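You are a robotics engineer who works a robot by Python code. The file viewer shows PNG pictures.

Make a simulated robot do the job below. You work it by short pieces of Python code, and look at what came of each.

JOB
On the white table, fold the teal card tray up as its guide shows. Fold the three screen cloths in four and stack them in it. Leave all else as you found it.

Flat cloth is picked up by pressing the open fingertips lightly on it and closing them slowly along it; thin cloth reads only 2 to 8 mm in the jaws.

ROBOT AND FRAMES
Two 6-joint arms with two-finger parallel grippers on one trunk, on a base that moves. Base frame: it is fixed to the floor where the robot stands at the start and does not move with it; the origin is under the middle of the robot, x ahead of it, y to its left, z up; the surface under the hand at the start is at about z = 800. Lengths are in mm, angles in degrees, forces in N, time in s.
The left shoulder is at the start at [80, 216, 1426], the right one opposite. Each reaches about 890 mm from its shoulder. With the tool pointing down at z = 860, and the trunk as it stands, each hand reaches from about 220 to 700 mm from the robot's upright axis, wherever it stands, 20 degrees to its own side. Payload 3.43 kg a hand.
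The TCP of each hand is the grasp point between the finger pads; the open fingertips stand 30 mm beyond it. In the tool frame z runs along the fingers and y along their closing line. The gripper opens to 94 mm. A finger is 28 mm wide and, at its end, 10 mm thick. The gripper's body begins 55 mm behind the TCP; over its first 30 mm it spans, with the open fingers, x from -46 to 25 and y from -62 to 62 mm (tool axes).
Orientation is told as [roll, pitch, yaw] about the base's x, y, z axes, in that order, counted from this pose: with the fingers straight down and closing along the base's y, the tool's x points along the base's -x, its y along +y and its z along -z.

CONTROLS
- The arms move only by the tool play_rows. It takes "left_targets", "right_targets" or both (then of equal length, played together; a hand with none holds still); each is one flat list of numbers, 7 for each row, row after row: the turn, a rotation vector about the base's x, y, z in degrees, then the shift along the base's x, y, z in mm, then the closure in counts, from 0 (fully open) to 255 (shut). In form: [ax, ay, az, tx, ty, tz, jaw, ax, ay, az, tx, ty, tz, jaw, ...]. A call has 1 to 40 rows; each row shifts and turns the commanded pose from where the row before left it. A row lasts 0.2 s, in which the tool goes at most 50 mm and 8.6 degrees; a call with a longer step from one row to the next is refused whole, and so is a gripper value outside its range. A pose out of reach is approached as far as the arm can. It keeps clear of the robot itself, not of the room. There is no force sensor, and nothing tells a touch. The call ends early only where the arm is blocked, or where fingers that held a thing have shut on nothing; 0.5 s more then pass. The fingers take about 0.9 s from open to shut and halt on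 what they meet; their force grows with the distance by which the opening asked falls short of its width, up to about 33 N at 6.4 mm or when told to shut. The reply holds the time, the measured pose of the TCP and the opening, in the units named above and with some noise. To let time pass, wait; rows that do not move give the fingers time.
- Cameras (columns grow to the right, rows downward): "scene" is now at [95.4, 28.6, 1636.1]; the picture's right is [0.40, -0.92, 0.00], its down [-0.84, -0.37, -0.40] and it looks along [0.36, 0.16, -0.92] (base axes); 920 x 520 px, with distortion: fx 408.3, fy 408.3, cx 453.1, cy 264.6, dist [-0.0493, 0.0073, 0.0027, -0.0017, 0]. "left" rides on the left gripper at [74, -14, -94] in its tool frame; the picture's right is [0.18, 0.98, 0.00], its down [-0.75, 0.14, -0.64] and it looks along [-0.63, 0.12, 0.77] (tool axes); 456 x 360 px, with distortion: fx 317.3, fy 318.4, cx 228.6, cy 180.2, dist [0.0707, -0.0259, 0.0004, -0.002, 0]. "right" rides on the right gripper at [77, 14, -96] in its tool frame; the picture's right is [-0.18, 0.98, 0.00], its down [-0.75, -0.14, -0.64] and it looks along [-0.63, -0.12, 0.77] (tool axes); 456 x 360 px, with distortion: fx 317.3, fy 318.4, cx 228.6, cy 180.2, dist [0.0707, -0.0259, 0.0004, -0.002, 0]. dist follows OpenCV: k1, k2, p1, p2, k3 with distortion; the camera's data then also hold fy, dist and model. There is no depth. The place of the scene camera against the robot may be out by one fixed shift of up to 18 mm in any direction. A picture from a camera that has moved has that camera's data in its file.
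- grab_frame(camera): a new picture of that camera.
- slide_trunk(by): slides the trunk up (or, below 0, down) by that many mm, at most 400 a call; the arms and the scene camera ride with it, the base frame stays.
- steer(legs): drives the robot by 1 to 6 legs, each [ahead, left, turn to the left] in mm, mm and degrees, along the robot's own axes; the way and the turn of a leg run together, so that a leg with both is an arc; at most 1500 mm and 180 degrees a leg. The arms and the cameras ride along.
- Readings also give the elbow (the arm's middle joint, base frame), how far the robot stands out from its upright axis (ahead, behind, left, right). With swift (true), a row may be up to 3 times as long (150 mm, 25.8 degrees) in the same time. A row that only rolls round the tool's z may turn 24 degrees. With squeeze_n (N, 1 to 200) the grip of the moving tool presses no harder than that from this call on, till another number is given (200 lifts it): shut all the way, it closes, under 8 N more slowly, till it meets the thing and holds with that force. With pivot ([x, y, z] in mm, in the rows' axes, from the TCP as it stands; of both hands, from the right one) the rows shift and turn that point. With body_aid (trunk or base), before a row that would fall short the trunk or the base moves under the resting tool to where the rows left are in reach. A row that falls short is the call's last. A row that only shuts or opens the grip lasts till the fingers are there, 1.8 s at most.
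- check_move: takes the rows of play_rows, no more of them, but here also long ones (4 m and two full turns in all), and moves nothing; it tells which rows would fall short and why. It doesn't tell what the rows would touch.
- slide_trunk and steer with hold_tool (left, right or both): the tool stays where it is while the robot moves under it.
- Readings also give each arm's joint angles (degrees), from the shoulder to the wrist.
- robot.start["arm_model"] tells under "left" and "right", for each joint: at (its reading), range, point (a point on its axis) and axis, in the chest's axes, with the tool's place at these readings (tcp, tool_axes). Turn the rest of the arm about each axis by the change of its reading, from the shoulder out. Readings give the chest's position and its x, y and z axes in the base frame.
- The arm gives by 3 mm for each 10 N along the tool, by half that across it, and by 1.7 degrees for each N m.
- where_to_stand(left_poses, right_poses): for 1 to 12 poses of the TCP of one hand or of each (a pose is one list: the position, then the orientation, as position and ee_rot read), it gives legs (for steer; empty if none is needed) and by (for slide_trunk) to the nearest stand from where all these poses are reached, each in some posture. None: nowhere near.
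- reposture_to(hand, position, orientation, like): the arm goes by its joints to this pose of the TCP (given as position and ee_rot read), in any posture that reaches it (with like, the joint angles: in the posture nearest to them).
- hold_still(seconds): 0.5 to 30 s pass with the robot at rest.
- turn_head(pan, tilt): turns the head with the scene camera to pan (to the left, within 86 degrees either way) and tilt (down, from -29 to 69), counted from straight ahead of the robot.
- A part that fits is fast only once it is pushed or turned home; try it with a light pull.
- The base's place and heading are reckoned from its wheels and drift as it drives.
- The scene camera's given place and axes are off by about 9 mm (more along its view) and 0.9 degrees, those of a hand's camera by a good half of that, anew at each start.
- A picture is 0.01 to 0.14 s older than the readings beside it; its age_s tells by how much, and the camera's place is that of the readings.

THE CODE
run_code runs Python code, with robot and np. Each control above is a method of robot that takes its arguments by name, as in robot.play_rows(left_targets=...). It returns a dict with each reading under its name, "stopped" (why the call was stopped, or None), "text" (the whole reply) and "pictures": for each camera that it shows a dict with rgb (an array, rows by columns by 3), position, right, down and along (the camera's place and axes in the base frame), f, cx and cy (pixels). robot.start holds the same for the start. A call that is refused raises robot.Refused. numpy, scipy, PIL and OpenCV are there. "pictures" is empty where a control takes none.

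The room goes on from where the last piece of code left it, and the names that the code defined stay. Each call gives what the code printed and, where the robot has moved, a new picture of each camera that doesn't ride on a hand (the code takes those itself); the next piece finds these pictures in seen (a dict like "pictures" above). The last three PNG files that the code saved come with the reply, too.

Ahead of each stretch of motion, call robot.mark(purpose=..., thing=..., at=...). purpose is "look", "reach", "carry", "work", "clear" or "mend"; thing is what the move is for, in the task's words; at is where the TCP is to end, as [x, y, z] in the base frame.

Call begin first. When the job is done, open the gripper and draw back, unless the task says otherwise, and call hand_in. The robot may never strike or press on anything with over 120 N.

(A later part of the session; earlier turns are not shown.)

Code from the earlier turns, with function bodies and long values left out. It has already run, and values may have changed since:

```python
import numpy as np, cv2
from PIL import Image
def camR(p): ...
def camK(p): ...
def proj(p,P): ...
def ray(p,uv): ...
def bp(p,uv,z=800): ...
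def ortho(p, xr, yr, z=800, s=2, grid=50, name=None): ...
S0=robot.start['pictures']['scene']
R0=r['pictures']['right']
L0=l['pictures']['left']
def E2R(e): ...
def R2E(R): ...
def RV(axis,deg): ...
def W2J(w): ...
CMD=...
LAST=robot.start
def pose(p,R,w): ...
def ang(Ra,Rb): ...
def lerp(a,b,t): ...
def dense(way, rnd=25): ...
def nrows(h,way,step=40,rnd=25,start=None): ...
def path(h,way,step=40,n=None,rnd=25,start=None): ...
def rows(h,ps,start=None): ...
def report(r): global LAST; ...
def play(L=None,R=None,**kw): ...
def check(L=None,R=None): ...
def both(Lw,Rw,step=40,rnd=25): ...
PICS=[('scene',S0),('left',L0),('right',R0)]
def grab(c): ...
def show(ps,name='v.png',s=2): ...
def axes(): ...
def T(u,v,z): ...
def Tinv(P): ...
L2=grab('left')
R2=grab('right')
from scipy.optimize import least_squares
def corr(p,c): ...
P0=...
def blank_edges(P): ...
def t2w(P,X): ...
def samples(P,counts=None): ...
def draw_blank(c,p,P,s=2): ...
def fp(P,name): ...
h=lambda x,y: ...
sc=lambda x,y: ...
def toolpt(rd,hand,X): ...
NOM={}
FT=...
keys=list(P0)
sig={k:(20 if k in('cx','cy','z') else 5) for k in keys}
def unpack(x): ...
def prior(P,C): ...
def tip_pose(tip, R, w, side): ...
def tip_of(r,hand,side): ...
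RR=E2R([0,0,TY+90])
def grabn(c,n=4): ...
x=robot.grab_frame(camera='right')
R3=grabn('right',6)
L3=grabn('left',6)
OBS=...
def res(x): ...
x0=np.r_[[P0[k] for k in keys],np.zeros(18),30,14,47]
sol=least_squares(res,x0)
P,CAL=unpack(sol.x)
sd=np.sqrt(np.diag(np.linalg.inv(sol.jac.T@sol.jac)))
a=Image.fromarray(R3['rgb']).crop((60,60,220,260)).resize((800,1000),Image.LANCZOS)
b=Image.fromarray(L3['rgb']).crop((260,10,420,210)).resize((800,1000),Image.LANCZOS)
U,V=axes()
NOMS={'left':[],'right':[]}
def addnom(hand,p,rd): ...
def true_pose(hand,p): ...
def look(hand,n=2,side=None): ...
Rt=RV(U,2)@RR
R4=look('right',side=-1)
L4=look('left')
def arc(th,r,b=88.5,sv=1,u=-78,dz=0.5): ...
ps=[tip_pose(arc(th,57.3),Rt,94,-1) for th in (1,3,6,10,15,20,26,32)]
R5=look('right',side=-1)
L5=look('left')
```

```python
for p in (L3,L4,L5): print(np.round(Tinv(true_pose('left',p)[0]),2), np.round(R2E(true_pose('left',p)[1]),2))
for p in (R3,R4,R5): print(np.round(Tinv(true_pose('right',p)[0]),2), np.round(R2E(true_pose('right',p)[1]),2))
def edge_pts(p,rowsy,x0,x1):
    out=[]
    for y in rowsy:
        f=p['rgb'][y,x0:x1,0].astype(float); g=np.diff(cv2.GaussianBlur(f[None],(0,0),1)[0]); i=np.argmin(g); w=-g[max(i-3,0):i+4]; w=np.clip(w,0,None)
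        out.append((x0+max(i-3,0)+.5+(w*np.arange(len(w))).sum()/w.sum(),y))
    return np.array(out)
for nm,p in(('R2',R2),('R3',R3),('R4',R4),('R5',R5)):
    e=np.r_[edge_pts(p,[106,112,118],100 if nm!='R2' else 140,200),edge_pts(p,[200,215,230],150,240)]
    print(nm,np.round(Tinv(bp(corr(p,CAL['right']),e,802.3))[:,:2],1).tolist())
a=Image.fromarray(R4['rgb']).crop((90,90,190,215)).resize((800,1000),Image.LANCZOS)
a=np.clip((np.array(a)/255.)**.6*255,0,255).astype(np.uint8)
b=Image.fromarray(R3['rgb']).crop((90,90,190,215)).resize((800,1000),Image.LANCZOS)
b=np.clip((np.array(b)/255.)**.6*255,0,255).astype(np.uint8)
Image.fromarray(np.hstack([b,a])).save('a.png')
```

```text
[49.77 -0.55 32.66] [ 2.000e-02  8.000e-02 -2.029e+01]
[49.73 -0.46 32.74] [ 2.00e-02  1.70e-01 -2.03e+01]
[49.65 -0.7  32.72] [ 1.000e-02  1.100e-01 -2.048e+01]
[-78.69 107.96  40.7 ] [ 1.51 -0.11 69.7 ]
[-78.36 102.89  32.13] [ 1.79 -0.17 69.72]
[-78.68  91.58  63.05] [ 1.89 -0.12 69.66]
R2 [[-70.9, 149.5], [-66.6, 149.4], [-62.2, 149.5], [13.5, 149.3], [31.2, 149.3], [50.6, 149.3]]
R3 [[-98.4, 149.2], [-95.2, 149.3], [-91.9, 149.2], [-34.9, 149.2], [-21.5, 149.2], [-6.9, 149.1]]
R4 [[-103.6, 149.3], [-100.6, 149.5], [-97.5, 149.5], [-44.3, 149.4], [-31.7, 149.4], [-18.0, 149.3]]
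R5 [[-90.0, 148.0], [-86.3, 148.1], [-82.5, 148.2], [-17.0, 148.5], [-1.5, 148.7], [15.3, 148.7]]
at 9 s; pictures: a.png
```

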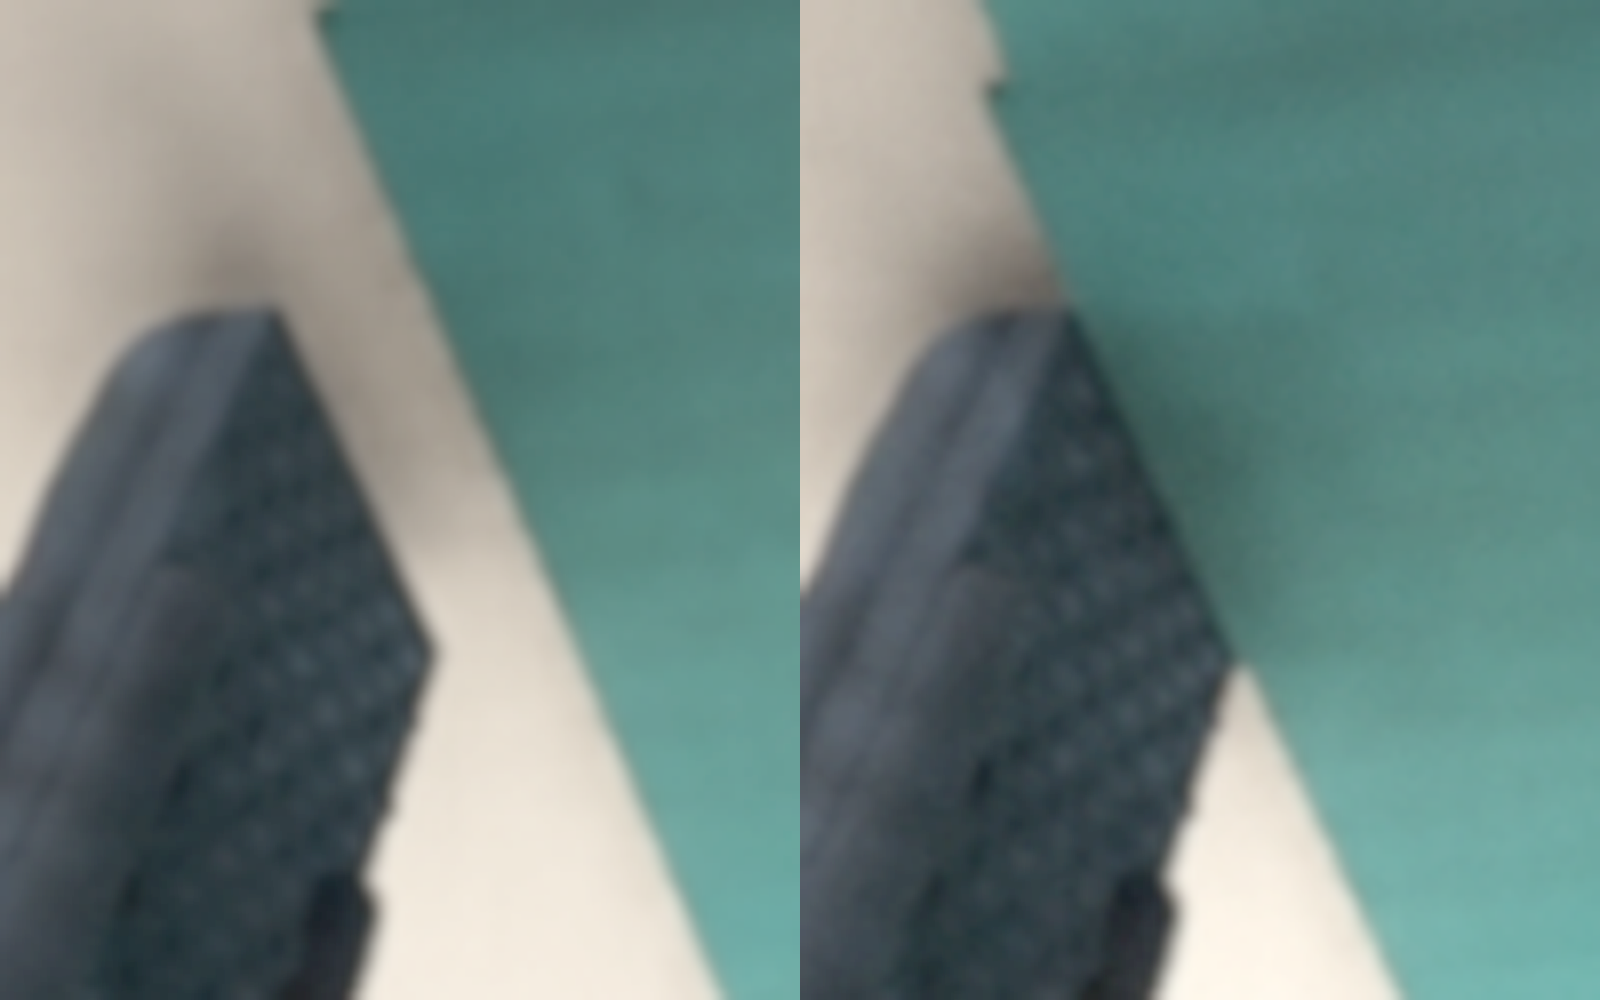

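```python
Rt=RV(U,1.8)@RR
ps=path('right',[tip_pose(T(-75,153,14),Rt,94,-1),tip_pose(T(-75,152,2),Rt,94,-1)],n=3,rnd=8)+[tip_pose(T(-75,v,z),Rt,94,-1) for v,z in[(150.5,-.7),(146,-.9),(141.5,-.9)]]
robot.mark(purpose='mend',thing='teal card tray',at=list(map(float,ps[-1]['p'])))
r=play(R=ps)
R6=look('right',side=-1);L6=look('left')
print(np.round(R2E(true_pose('left',L6)[1]),2),np.round(R2E(true_pose('right',R6)[1]),2))
e=np.r_[edge_pts(R6,[106,112,118],90,200),edge_pts(R6,[200,215,230],150,240)]
print(np.round(Tinv(bp(corr(R6,CAL['right']),e,802.3))[:,:2],1).tolist())
show([L6,R6],'a.png')
```

```text
t 10.9 stopped: None
  left [452.1 203.3 832.8] [0.0, 0.2, -20.6] w 83.9 err [-1.  -0.1  6.8] aerr 0.3
  right [502.5  50.6 832.1] [1.3, -0.2, 69.3] w 94.0 err [ 3.6 -2.3  1.5] aerr 0.6
right tcp(uvz) [-76.1  99.7  32. ] err [-1.1  4.2  1.5] tip [-76.2 146.    1. ]
left tcp(uvz) [49.7 -0.8 32.8] err [-0.5 -0.9  6.8]
[-1.00e-02  2.00e-01 -2.06e+01] [ 1.33 -0.18 69.34]
[[-101.5, 146.2], [-98.6, 146.4], [-95.5, 146.5], [-42.2, 147.1], [-29.6, 147.3], [-15.9, 147.5]]
at 11 s; pictures: scene, a.png
```

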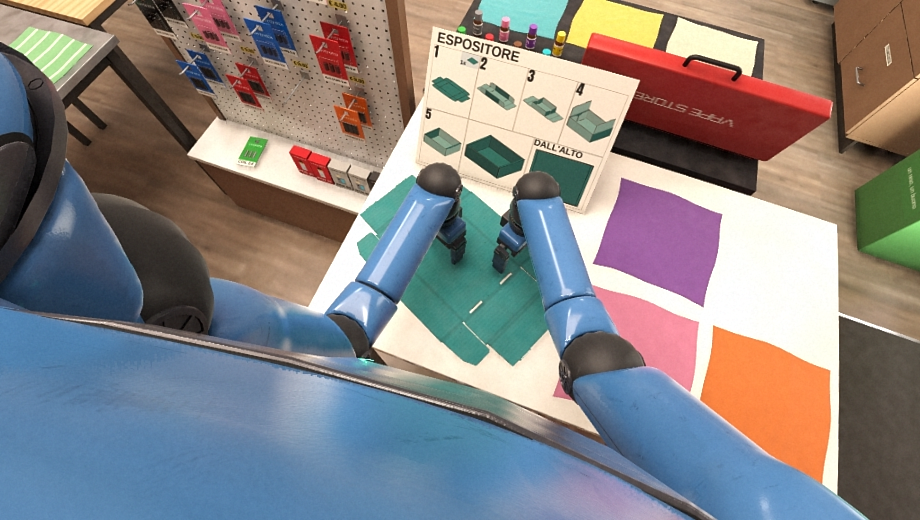

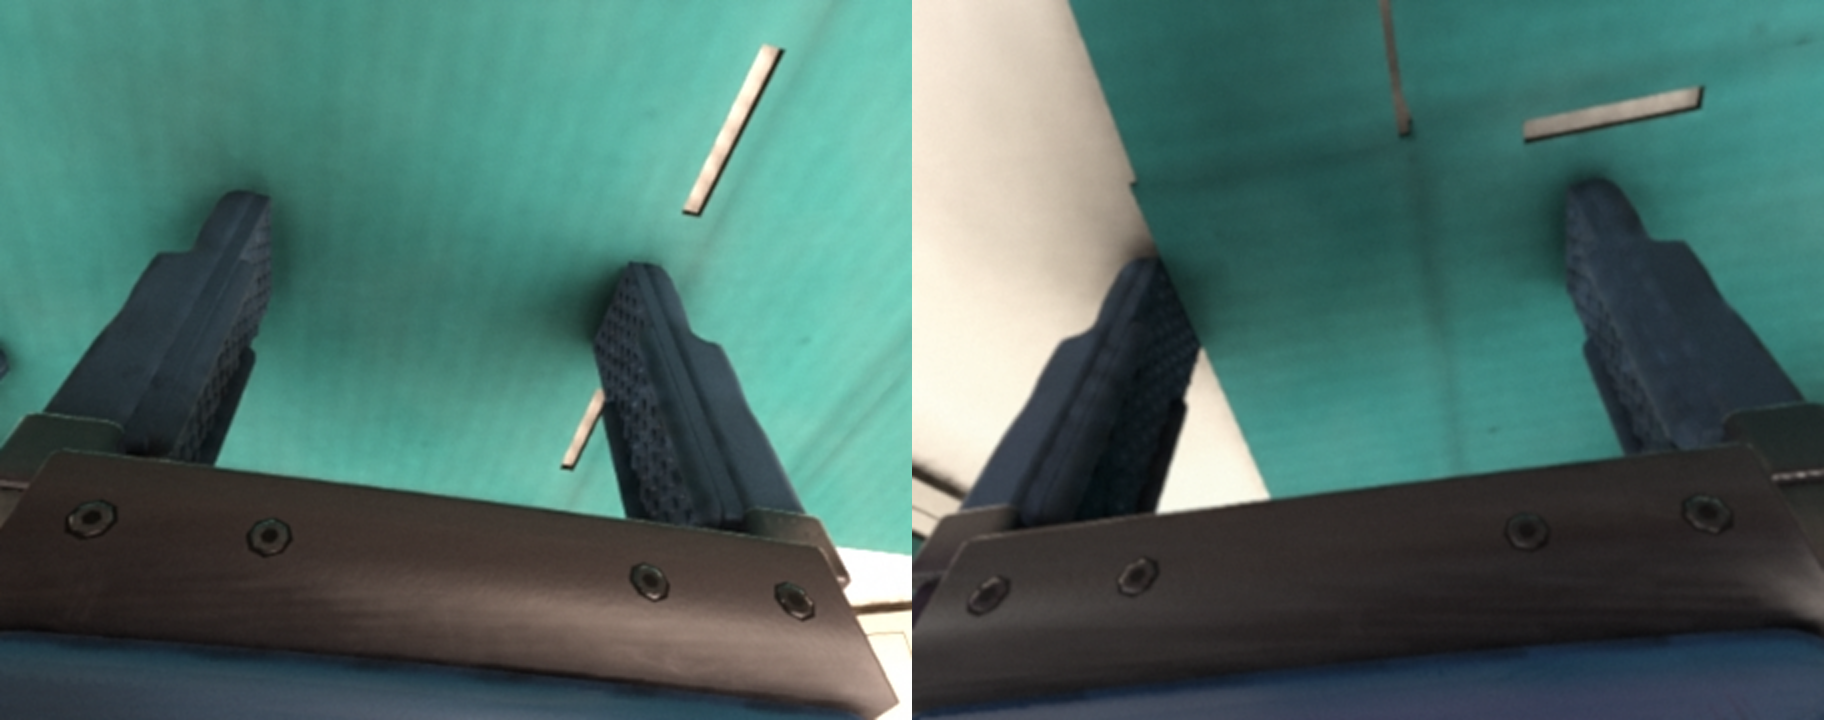

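```python
ps=[tip_pose(arc(th,rr,b=85.8,u=-75,dz=0),Rt,94,-1) for th,rr in ((3,55.3),(9,55),(18,54.7),(29,54.5),(40,54.5),(51,54.7),(60,55))]
robot.mark(purpose='work',thing='teal card tray',at=list(map(float,ps[-1]['p'])))
r=play(R=ps)
R7=look('right',side=-1);L7=look('left')
show([L7,R7],'a.png')
```

```text
t 12.7 stopped: None
  left [452.  203.4 832.7] [0.0, 0.1, -20.6] w 83.9 err [-1.1 -0.   6.7] aerr 0.2
  right [472.2  62.2 880. ] [1.8, -0.2, 69.7] w 94.0 err [-0.2 -0.5  0.9] aerr 0.2
right tcp(uvz) [-75.7  67.4  79.9] err [-0.7  0.1  0.8] tip [-75.5 113.4  48.5]
left tcp(uvz) [49.7 -0.8 32.6] err [-0.4 -0.9  6.6]
at 13 s; pictures: scene, a.png
```

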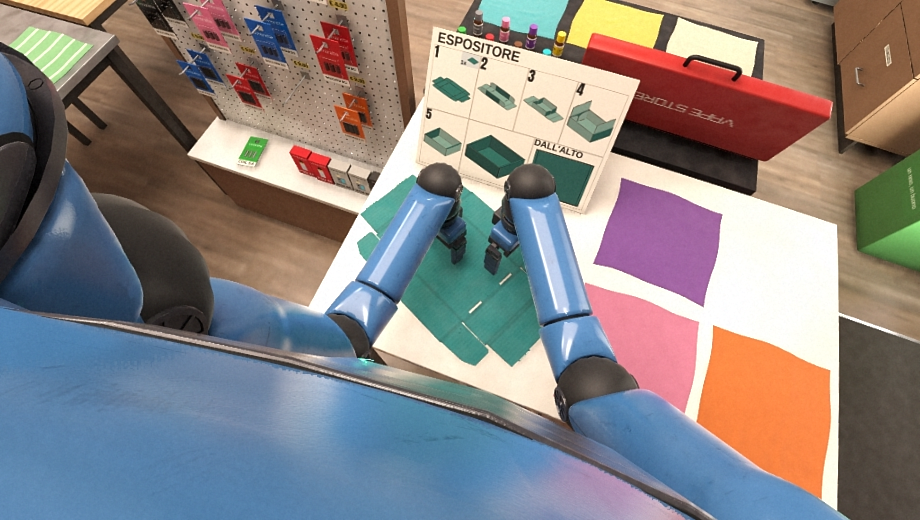

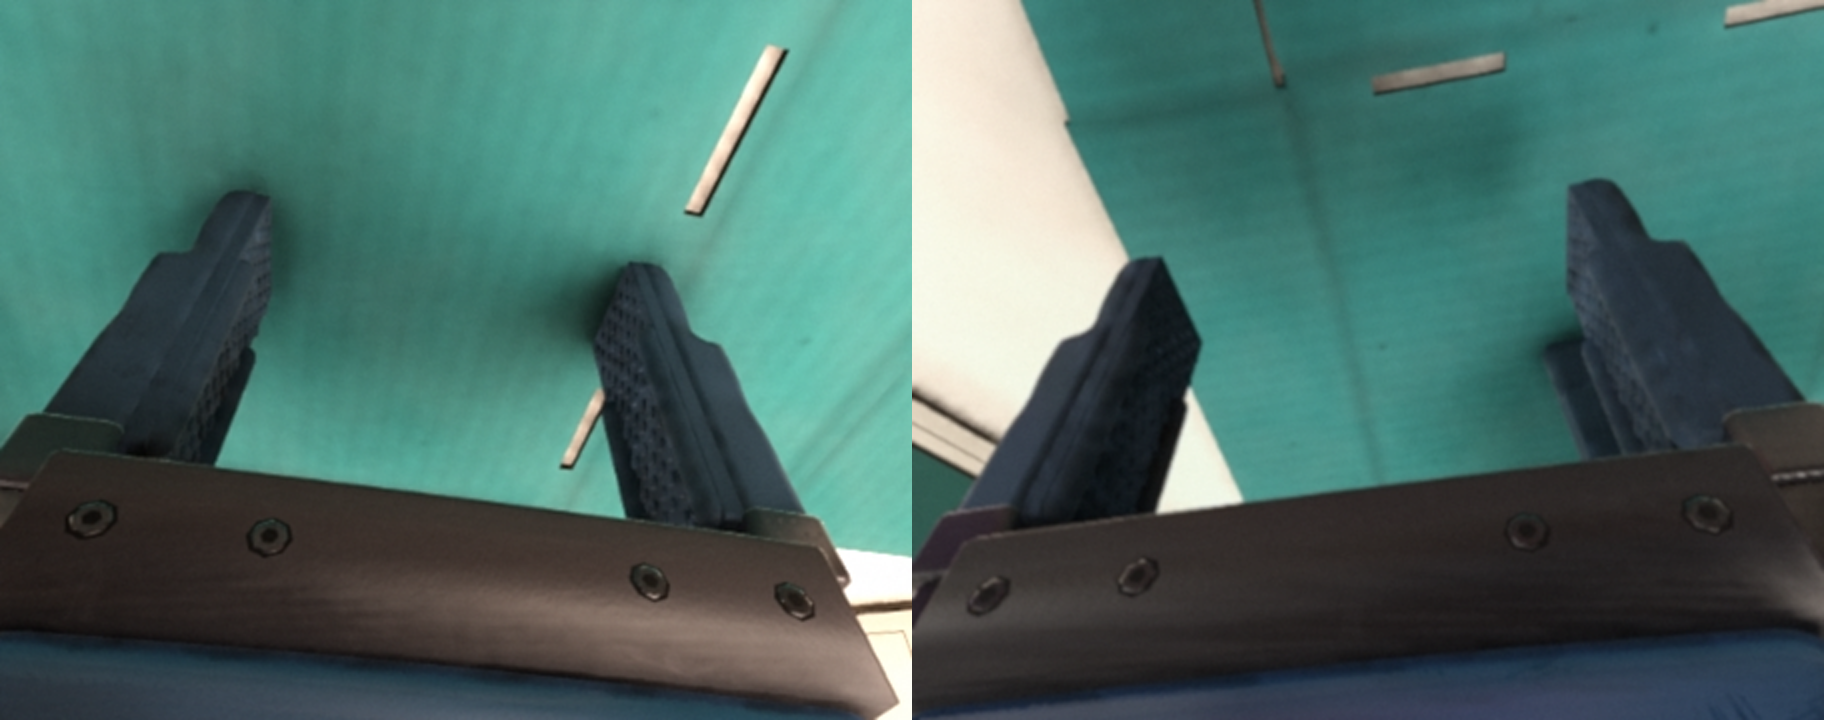

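```python
def slot_c(p,box,cam):
    x0,y0,x1,y1=box; f=p['rgb'][y0:y1,x0:x1].astype(float); g=f[...,0]/f[...,1]
    w=np.clip(g-np.median(g)-.1,0,None); w=np.clip(w/ w.max()*1.5,0,1)
    ys,xs=np.mgrid[y0:y1,x0:x1]; Pw=Tinv(bp(corr(p,CAL[cam]),np.c_[xs.ravel(),ys.ravel()],802.3))[:,:2]; w=w.ravel()
    return np.round((Pw*w[:,None]).sum(0)/w.sum(),2)
for p in (L3,L4,L5,L6,L7): print('L slot',slot_c(p,(330,10,405,115),'left'),np.round(R2E(true_pose('left',p)[1]),2))
for p,box,ry in((R3,(305,35,410,75),[106,112,118]),(R4,(300,45,405,85),[106,112,118]),(R5,(265,25,355,65),[106,112,118]),(R6,(300,38,405,78),[106,112,118]),(R7,(222,20,305,55),[80,95,110])):
    e=Tinv(bp(corr(p,CAL['right']),edge_pts(p,ry,60,200),802.3))[:,:2].mean(0)
    s_=slot_c(p,box,'right'); print(s_,np.round(e,2),round(e[1]-s_[1],2))
```

```text
L slot [101.33 -47.21] [ 2.000e-02  8.000e-02 -2.028e+01]
L slot [101.35 -47.12] [ 2.00e-02  1.70e-01 -2.03e+01]
L slot [101.54 -47.2 ] [ 1.000e-02  1.000e-01 -2.048e+01]
L slot [102.07 -47.2 ] [-2.00e-02  1.90e-01 -2.06e+01]
L slot [102.68 -47.32] [ 2.000e-02  1.200e-01 -2.064e+01]
[-102.17   46.35] [-95.16 149.25] 102.9
[-102.16   46.39] [-100.6   149.43] 103.04
[-102.58   44.9 ] [-86.29 148.11] 103.21
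[-102.91   43.08] [-98.53 146.37] 103.29
[-103.     41.02] [-89.16 144.67] 103.65
at 13 s; pictures: none, as the robot has not moved
```

```python
TC=T(0.2,-2.7,0); TY=-21.9; U,V=axes(); RR=E2R([0,0,TY+90])
Rt=RV(U,2.6)@RR
Lq=dict(CMD['left']); Lq=pose(Lq['p']+[0,0,-2.5],RV(V,1.0)@Lq['R'],84)
print('L tips',[np.round(Tinv(Lq['p']+Lq['R']@np.array([0,s*42,30])),1) for s in(-1,1)])
if (Lq['R']@np.array([0,-42,30]))[2]>(Lq['R']@np.array([0,42,30]))[2]:
    Lq['R']=RV(V,-2.0)@Lq['R']; print('flip',[np.round(Tinv(Lq['p']+Lq['R']@np.array([0,s*42,30])),1) for s in(-1,1)])
ps=path('right',[tip_pose(T(-72,153,22),Rt,94,-1),tip_pose(T(-72,153,2),Rt,94,-1)],n=4,rnd=12)+[tip_pose(T(-72,v,z),Rt,94,-1) for v,z in[(151,-1),(147,-1.5),(143,-1.5)]]
robot.mark(purpose='mend',thing='teal card tray',at=list(map(float,ps[-1]['p'])))
r=play([Lq],ps)
R8=look('right',side=-1);print(np.round(R2E(true_pose('right',R8)[1]),2), slot_c(R8,(300,35,410,85),'right'))
r=play(R=[tip_pose(T(-72,143,z),Rt,94,-1) for z in(0,1.5,3,4.2)])
R9=look('right',side=-1);print(np.round(R2E(true_pose('right',R9)[1]),2), slot_c(R9,(300,35,410,85),'right'))
show([R8,R9],'a.png')
```

```text
L tips [array([ 8.6,  2.6, -7.2]), array([92.5,  0.4, -5.8])]
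t 14.5 stopped: None
  left [452.1 203.1 832.7] [0.1, 0.2, -20.9] w 83.9 err [-1.  -0.3  9.2] aerr 1.1
  right [500.8  51.6 832.8] [1.6, -0.2, 68.0] w 94.0 err [ 4.2 -2.9  2.2] aerr 1.0
right tcp(uvz) [-73.2 102.5  32.8] err [-1.2  5.   2.2] tip [-73.1 148.6   1.4]
[ 1.63 -0.23 68.04] [-102.21   46.37]
t 15.6 stopped: None
  left [452.1 203.1 832.7] [0.1, 0.1, -20.9] w 83.9 err [-1.  -0.3  9.2] aerr 1.0
  right [500.4  51.7 837.3] [1.6, -0.2, 67.9] w 94.0 err [ 3.8 -2.8  1. ] aerr 1.0
right tcp(uvz) [-73.1 102.1  37.3] err [-1.1  4.7  1. ] tip [-73.2 148.2   6. ]
[ 1.59 -0.22 67.92] [-102.1    46.42]
at 16 s; pictures: scene, a.png
```

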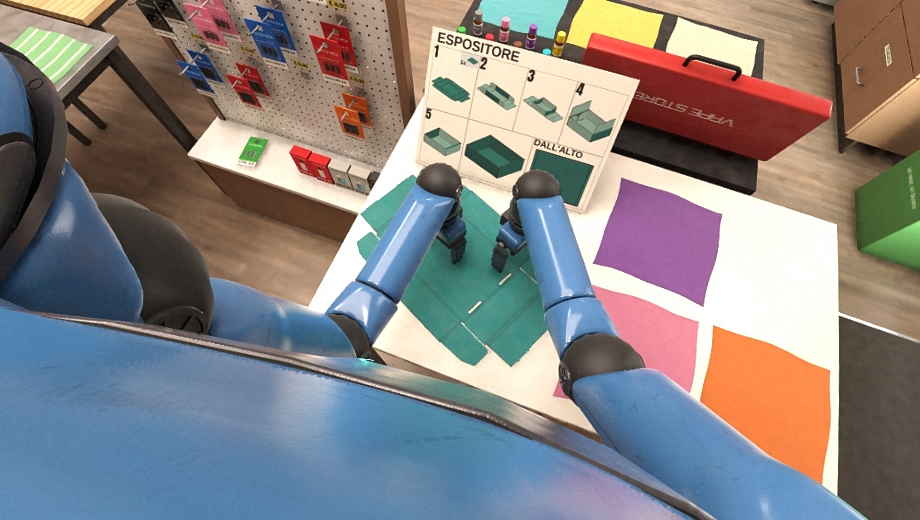

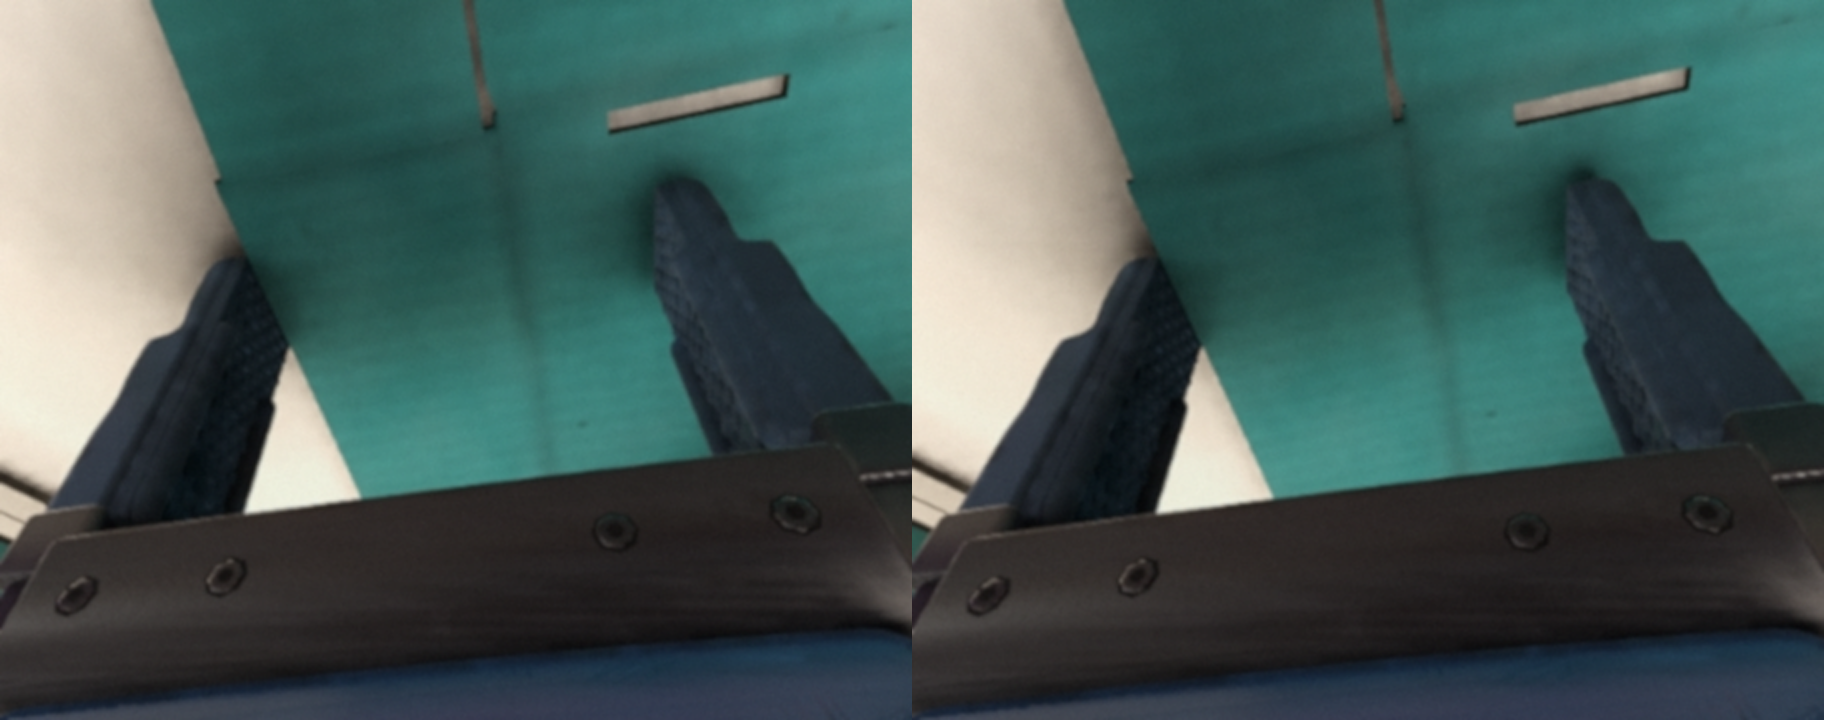

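```python
def edge_x(p): return np.round(edge_pts(p,[100,110,120],80,200)[:,0],2), np.round(edge_pts(p,[190,200],130,200)[:,0],2)
print(edge_x(R8),edge_x(R9))
ps=[tip_pose(arc(th,54.6,u=-72,dz=0),Rt,94,-1) for th in (7,11,15,19,23,26)]
robot.mark(purpose='work',thing='teal card tray',at=list(map(float,ps[-1]['p'])))
r=play(R=ps)
R10=look('right',side=-1);print(np.round(R2E(true_pose('right',R10)[1]),2),edge_x(R10))
show([R9,R10],'a.png')
```

```text
(array([110.44, 114.78, 119.37]), array([153.11, 157.52])) (array([110.39, 114.51, 111.4 ]), array([153.2 , 157.74]))
t 17.0 stopped: None
  left [452.  203.1 832.7] [0.1, 0.2, -21.0] w 83.9 err [-1.1 -0.3  9.2] aerr 1.1
  right [495.5  53.5 857.6] [1.6, -0.2, 67.9] w 94.0 err [ 4.  -3.   1.6] aerr 1.0
right tcp(uvz) [-73.3  97.   57.7] err [-1.3  5.   1.6] tip [-73.4 143.1  26.4]
[ 1.55 -0.21 67.9 ] (array([112.52, 117.28, 121.8 ]), array([154.6 , 159.35]))
at 17 s; pictures: scene, a.png
```

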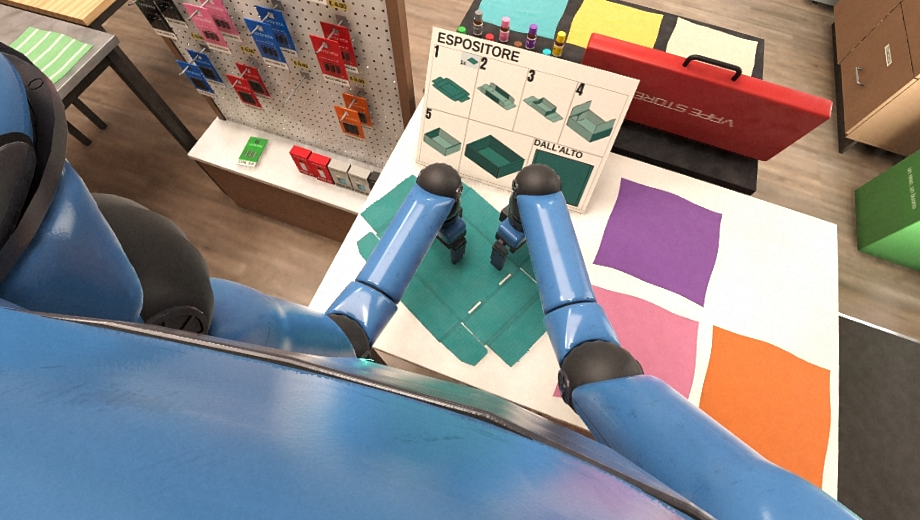

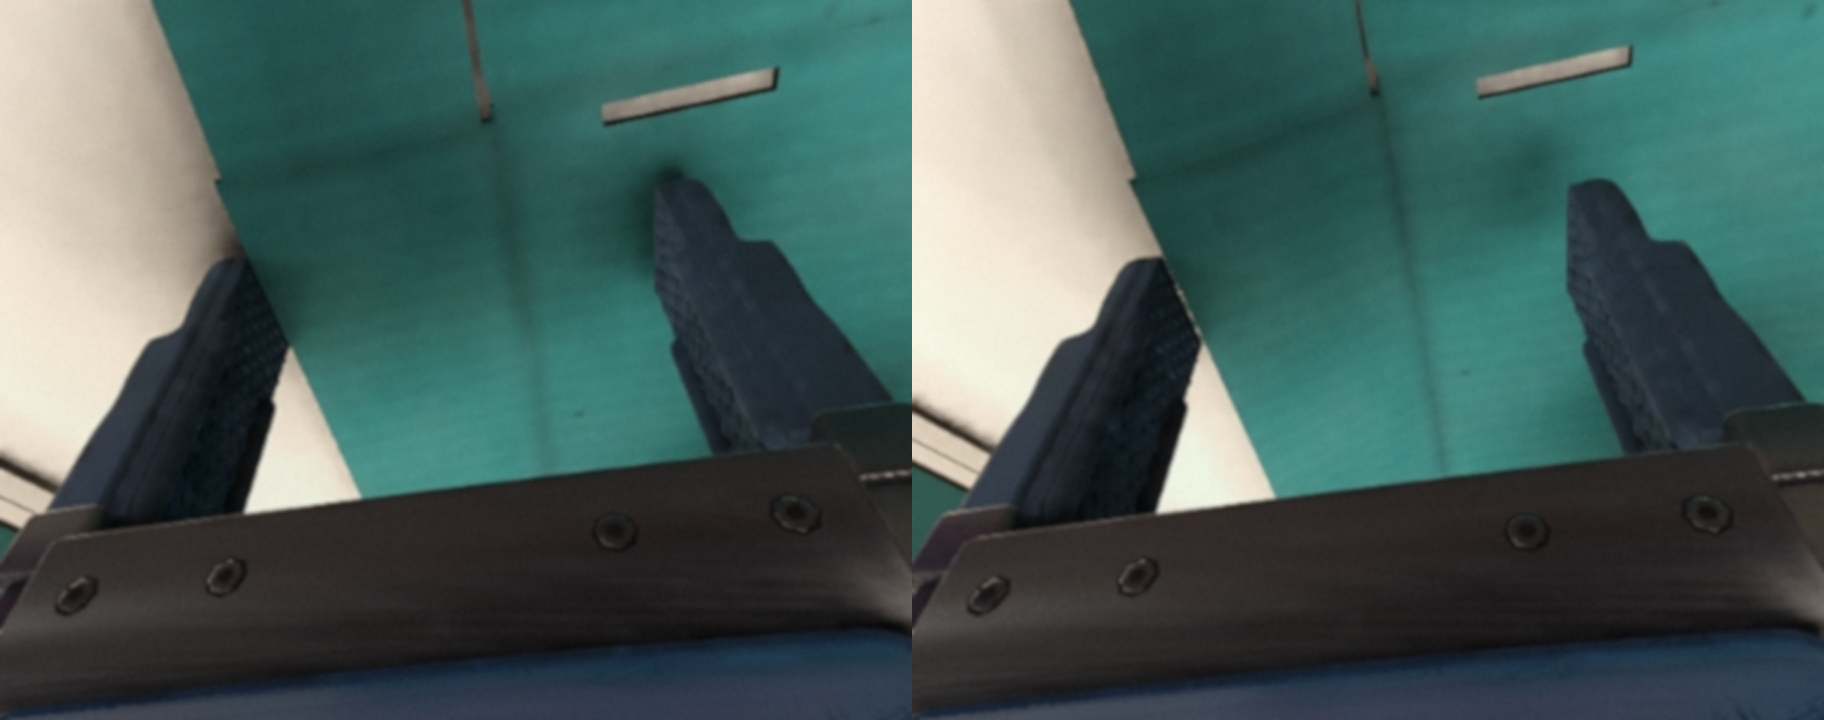

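```python
def lift_cmd(th,u,sv=1,r=60.2,b=88.5,ph=5.4,pv=2.8):
    t=np.radians(th); return T(u,sv*(b+(r-ph)*np.cos(t)-0.4),0.0+(r-pv)*np.sin(t)-.3)
print(Tinv(lift_cmd(25,-72)),Tinv(arc(26,54.6,u=-72,dz=0)))
ps=[tip_pose(lift_cmd(th,-72),Rt,94,-1) for th in (30,36,43,50,57,63,67)]
robot.mark(purpose='work',thing='teal card tray',at=list(map(float,ps[-1]['p'])))
r=play(R=ps)
R11=look('right',side=-1);L11=look('left')
show([L11,R11],'a.png')
```

```text
[-72.         137.76566673  23.95828822] [-72.         137.57415493  23.93506461]
t 19.4 stopped: None
  left [452.  203.1 832.7] [0.1, 0.0, -21.0] w 83.9 err [-1.1 -0.3  9.2] aerr 1.1
  right [465.6  67.3 886. ] [2.4, -0.2, 68.2] w 94.0 err [0.1 0.4 1.4] aerr 0.3
right tcp(uvz) [-71.5  63.8  85.9] err [ 0.5 -0.1  1.3] tip [-71.4 109.5  53.9]
left tcp(uvz) [49.2  0.6 32.6] err [-0.8 -0.9  9.1]
at 19 s; pictures: scene, a.png
```

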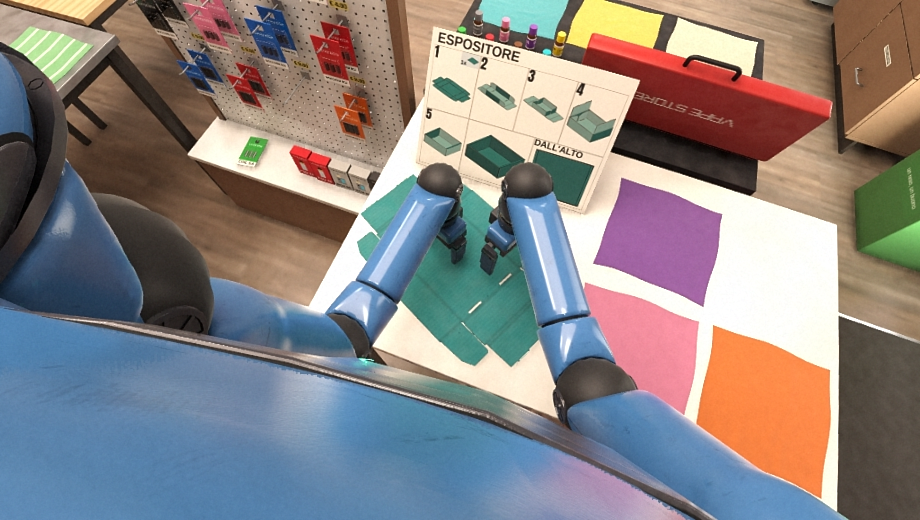

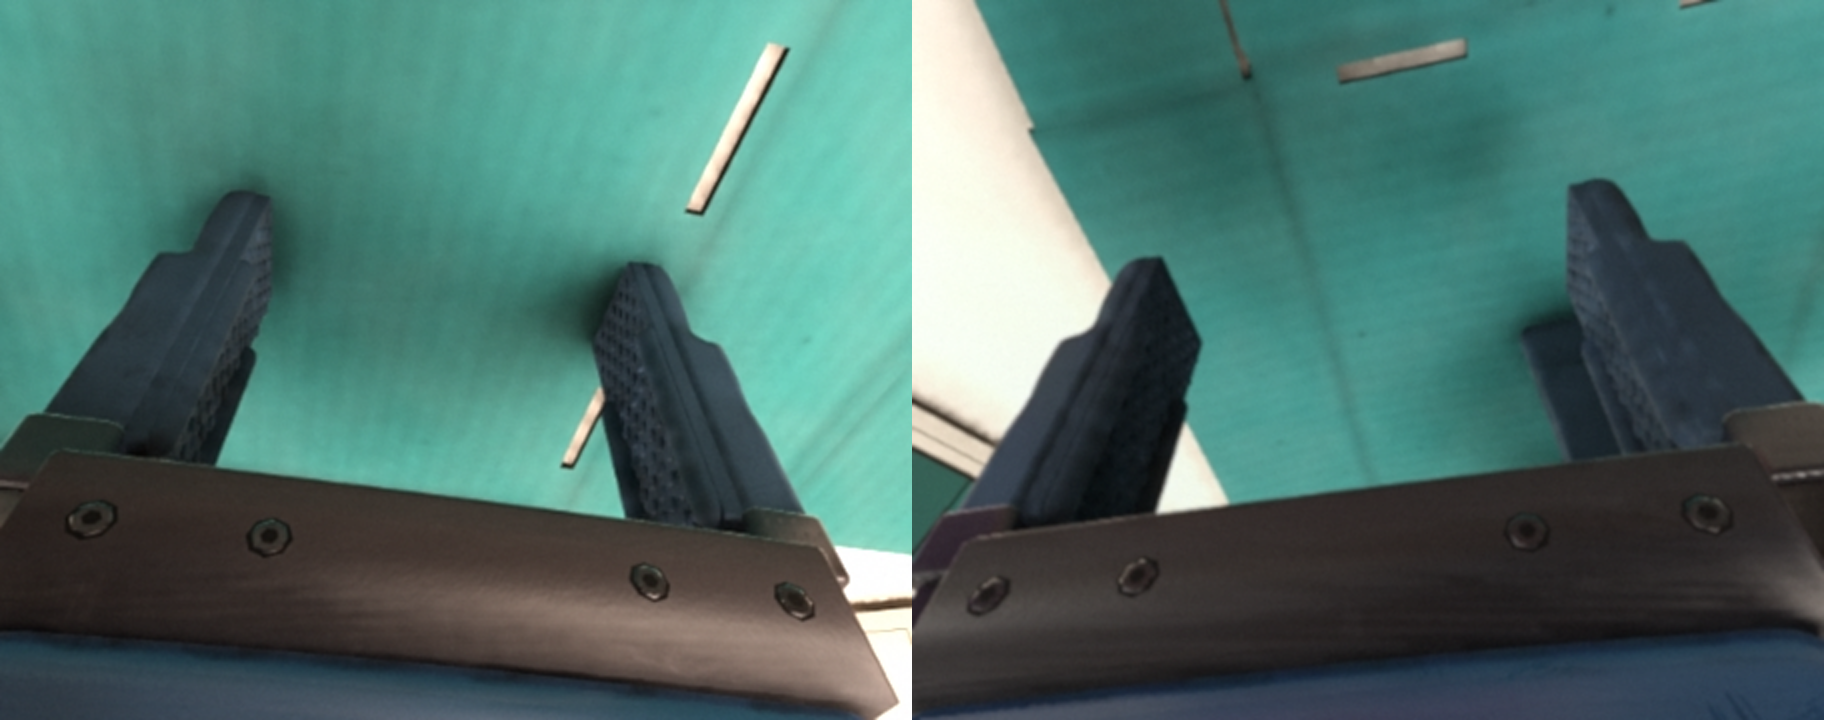

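```python
def wall_angle(p,cam,uv,sv=1,b=88.5,H=60.7):
    q=corr(p,CAL[cam]); d=ray(q,uv); o=Tinv(q['position']); out=[]
    for di in d:
        dv=np.array([di@U,di@V,di[2]])
        # intersect with cylinder about the crease
        oo=np.array([o[1]-sv*b,o[2]-2.3]); dd=dv[1:]
        A=dd@dd;B=2*oo@dd;C=oo@oo-H*H; D=B*B-4*A*C
        if D<0: out.append(None); continue
        r_=[]
        for s in((-B-np.sqrt(D))/2/A,(-B+np.sqrt(D))/2/A):
            X=oo+s*dd; r_.append((round(float(np.degrees(np.arctan2(X[1],sv*X[0]))),1),round(float(o[0]+s*dv[0]),1)))
        out.append(r_)
    return out
print(slot_c(R11,(205,12,285,50),'right'))
print(wall_angle(R11,'right',np.r_[edge_pts(R11,[80,95,110,125],40,200),edge_pts(R11,[235,245],135,200)]))
print(wall_angle(R11,'right',[h(118,129)]))
print(wall_angle(R10,'right',[h(218,181)]))
```

```text
[-102.03   45.47]
[[(49.1, -109.3), (7.3, -97.0)], [(48.9, -102.1), (7.6, -88.1)], [(48.8, -94.5), (7.7, -78.5)], [(49.1, -86.4), (7.2, -67.9)], [(48.9, -1.8), (7.6, 39.0)], [(49.2, 8.7), (7.2, 53.0)]]
[[(50.8, -116.4), (5.1, -105.1)]]
[[(33.8, -109.2), (13.9, -102.0)]]
at 19 s; pictures: none, as the robot has not moved
```

```python
def wall_tip(th,phi,s,pre,b=88.5,H=60.3):
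    t=np.radians(th);f=np.radians(phi)
    d=np.array([np.cos(t),np.sin(t)]);n=np.array([-np.sin(t),np.cos(t)]);o=np.array([b,1.5])
    if th+phi<=90: return o+H*d-1*n-s*np.array([np.sin(f),np.cos(f)])-pre*d
    return o+(H-s)*d-1*n
def far_pose(vz,phi,u=-72): return tip_pose(T(u,vz[0],vz[1]),RV(U,phi)@RR,94,-1)
tab=[(12,17,4,4),(18,20,4,3.5),(25,23,4,3),(33,26,4.5,2),(42,28,6,1),(52,28,10,0),(64,26,14,0),(76,22,15,0),(88,18,15,0),(100,14,15,0),(110,11,15,0),(117,9,15,0)]
app=path('right',[far_pose((157,28),10),far_pose((154,4),15)],n=4,rnd=15)+[far_pose((150,3),15),far_pose((144,3),15)]
ps=[far_pose(wall_tip(th,ph,s,pre,b=87.8),ph) for th,ph,s,pre in tab]
print([np.round(wall_tip(*t),1).tolist() for t in tab])
check(R=app+ps)
# guide's top corners
q=corr(S0,CAL['scene']); b0=bp(q,[(416,163),(585,213)],800); print(b0)
for uv,b_ in zip([(433,27),(640,79)],b0):
    d=ray(q,[uv])[0]; o=q['position']; e=(b0[1]-b0[0]);e/=np.linalg.norm(e); s_=((b_-o)@e)/(d@e); print(o+s_*d)
```

```text
[[142.6, 8.4], [141.5, 14.3], [139.3, 21.1], [136.0, 28.4], [130.4, 35.1], [121.7, 39.6], [109.7, 42.7], [100.4, 45.2], [91.1, 46.7], [81.6, 46.3], [73.9, 44.4], [68.8, 42.3]]
every row is in reach
[[631.09223534 356.70686321 800.        ]
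 [671.58229085 -64.52465284 800.        ]]
[ 777.20034485  370.75121943 1065.40019203]
[ 838.46884517  -48.48300926 1050.87548701]
at 19 s; pictures: scene
```

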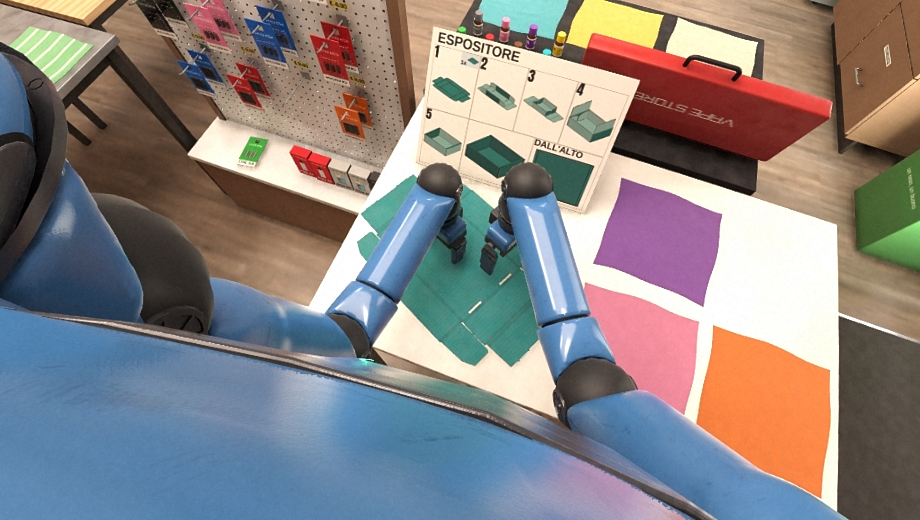

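```python
robot.mark(purpose='work',thing='teal card tray',at=list(map(float,ps[-1]['p'])))
r=play(R=app+ps[:6])
R12=look('right',side=-1);L12=look('left')
show([L12,R12],'a.png')
```

```text
t 22.3 stopped: None
  left [452.  203.1 832.7] [0.1, 0.1, -20.9] w 83.9 err [-1.1 -0.3  9.2] aerr 1.0
  right [496.1  54.2 889.2] [27.2, -0.3, 67.8] w 94.0 err [ 3.1 -1.7  1.1] aerr 0.9
right tcp(uvz) [-72.5  97.   89.4] err [-0.5  3.4  1.2] tip [-72.4 125.2  41.2]
left tcp(uvz) [49.2  0.7 32.6] err [-0.8 -0.8  9.1]
at 22 s; pictures: scene, a.png
```

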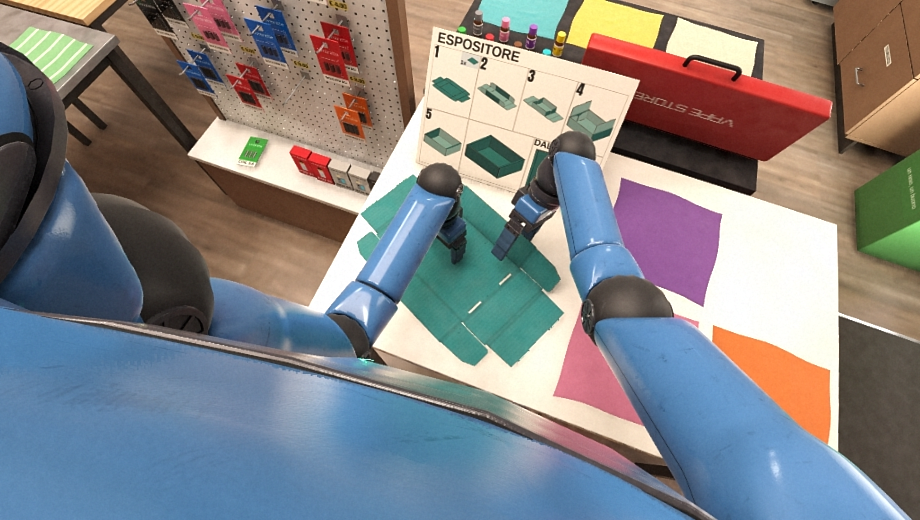

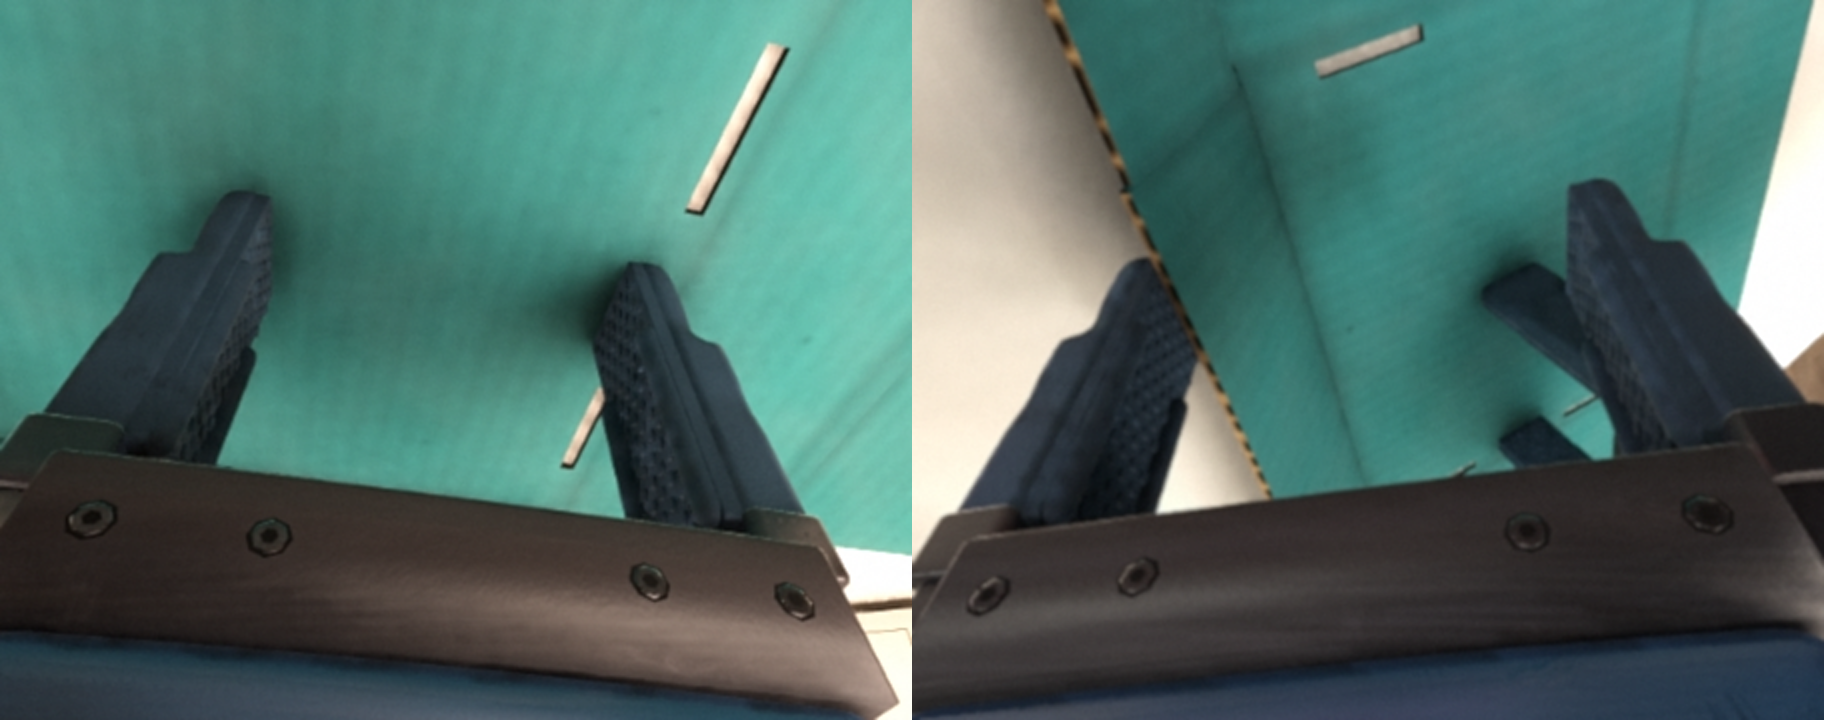

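```python
r=play(R=ps[6:])
R13=look('right',side=-1);L13=look('left')
show([L13,R13],'a.png')
```

```text
t 23.9 stopped: None
  left [452.  203.1 832.7] [0.1, 0.0, -20.9] w 83.9 err [-1.1 -0.3  9.2] aerr 1.0
  right [432.5  80.5 882.3] [8.3, -0.1, 68.0] w 94.0 err [ 1.8 -0.4  3. ] aerr 0.7
right tcp(uvz) [-71.8  28.2  82.2] err [0.2 1.8 2.9] tip [-71.8  70.4  45.7]
left tcp(uvz) [49.2  0.7 32.6] err [-0.8 -0.8  9.1]
at 24 s; pictures: scene, a.png
```

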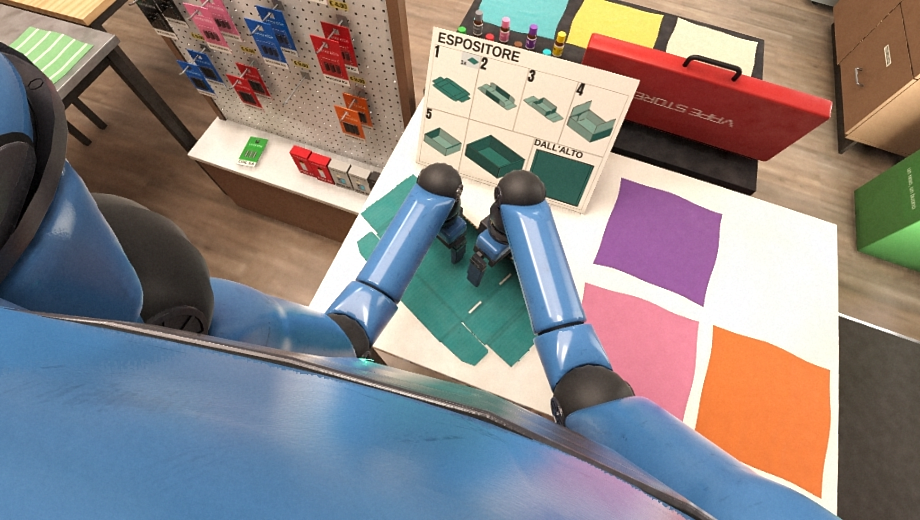

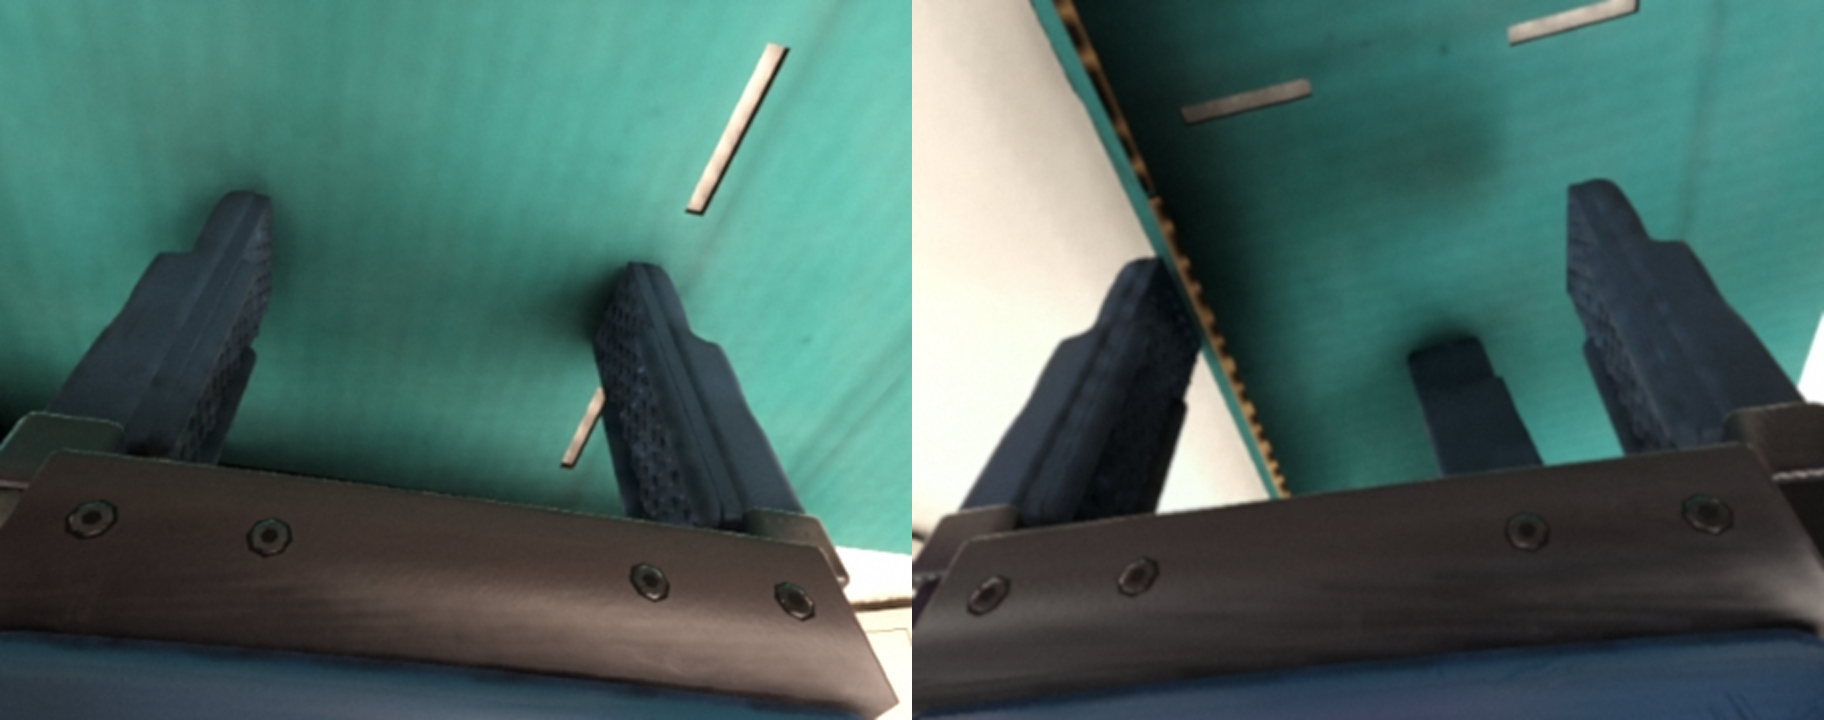

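```python
print(wall_angle(R13,'right',[h(244,203),h(370,490)],b=87.8))
ps=[far_pose(vz,ph) for vz,ph in(((76,47),8),((88,49),6),((100,49),4),((106,48),3))]
robot.mark(purpose='work',thing='teal card tray',at=list(map(float,ps[-1]['p'])))
r=play(R=ps)
R14=look('right',side=-1)
show([R14],'a.png')
```

```text
[[(113.3, -102.9), (-81.7, -56.3)], [(113.0, -8.1), (-81.1, 124.5)]]
t 25.7 stopped: None
  left [452.1 203.1 832.7] [0.1, 0.0, -20.9] w 83.9 err [-1.  -0.3  9.2] aerr 1.0
  right [461.6  67.6 881.7] [2.8, 0.0, 68.0] w 94.0 err [-0.8 -0.6  1.3] aerr 0.2
right tcp(uvz) [-72.9  60.   81.9] err [-0.9 -0.6  1.4] tip [-73.  105.5  49.6]
at 26 s; pictures: scene, a.png
```

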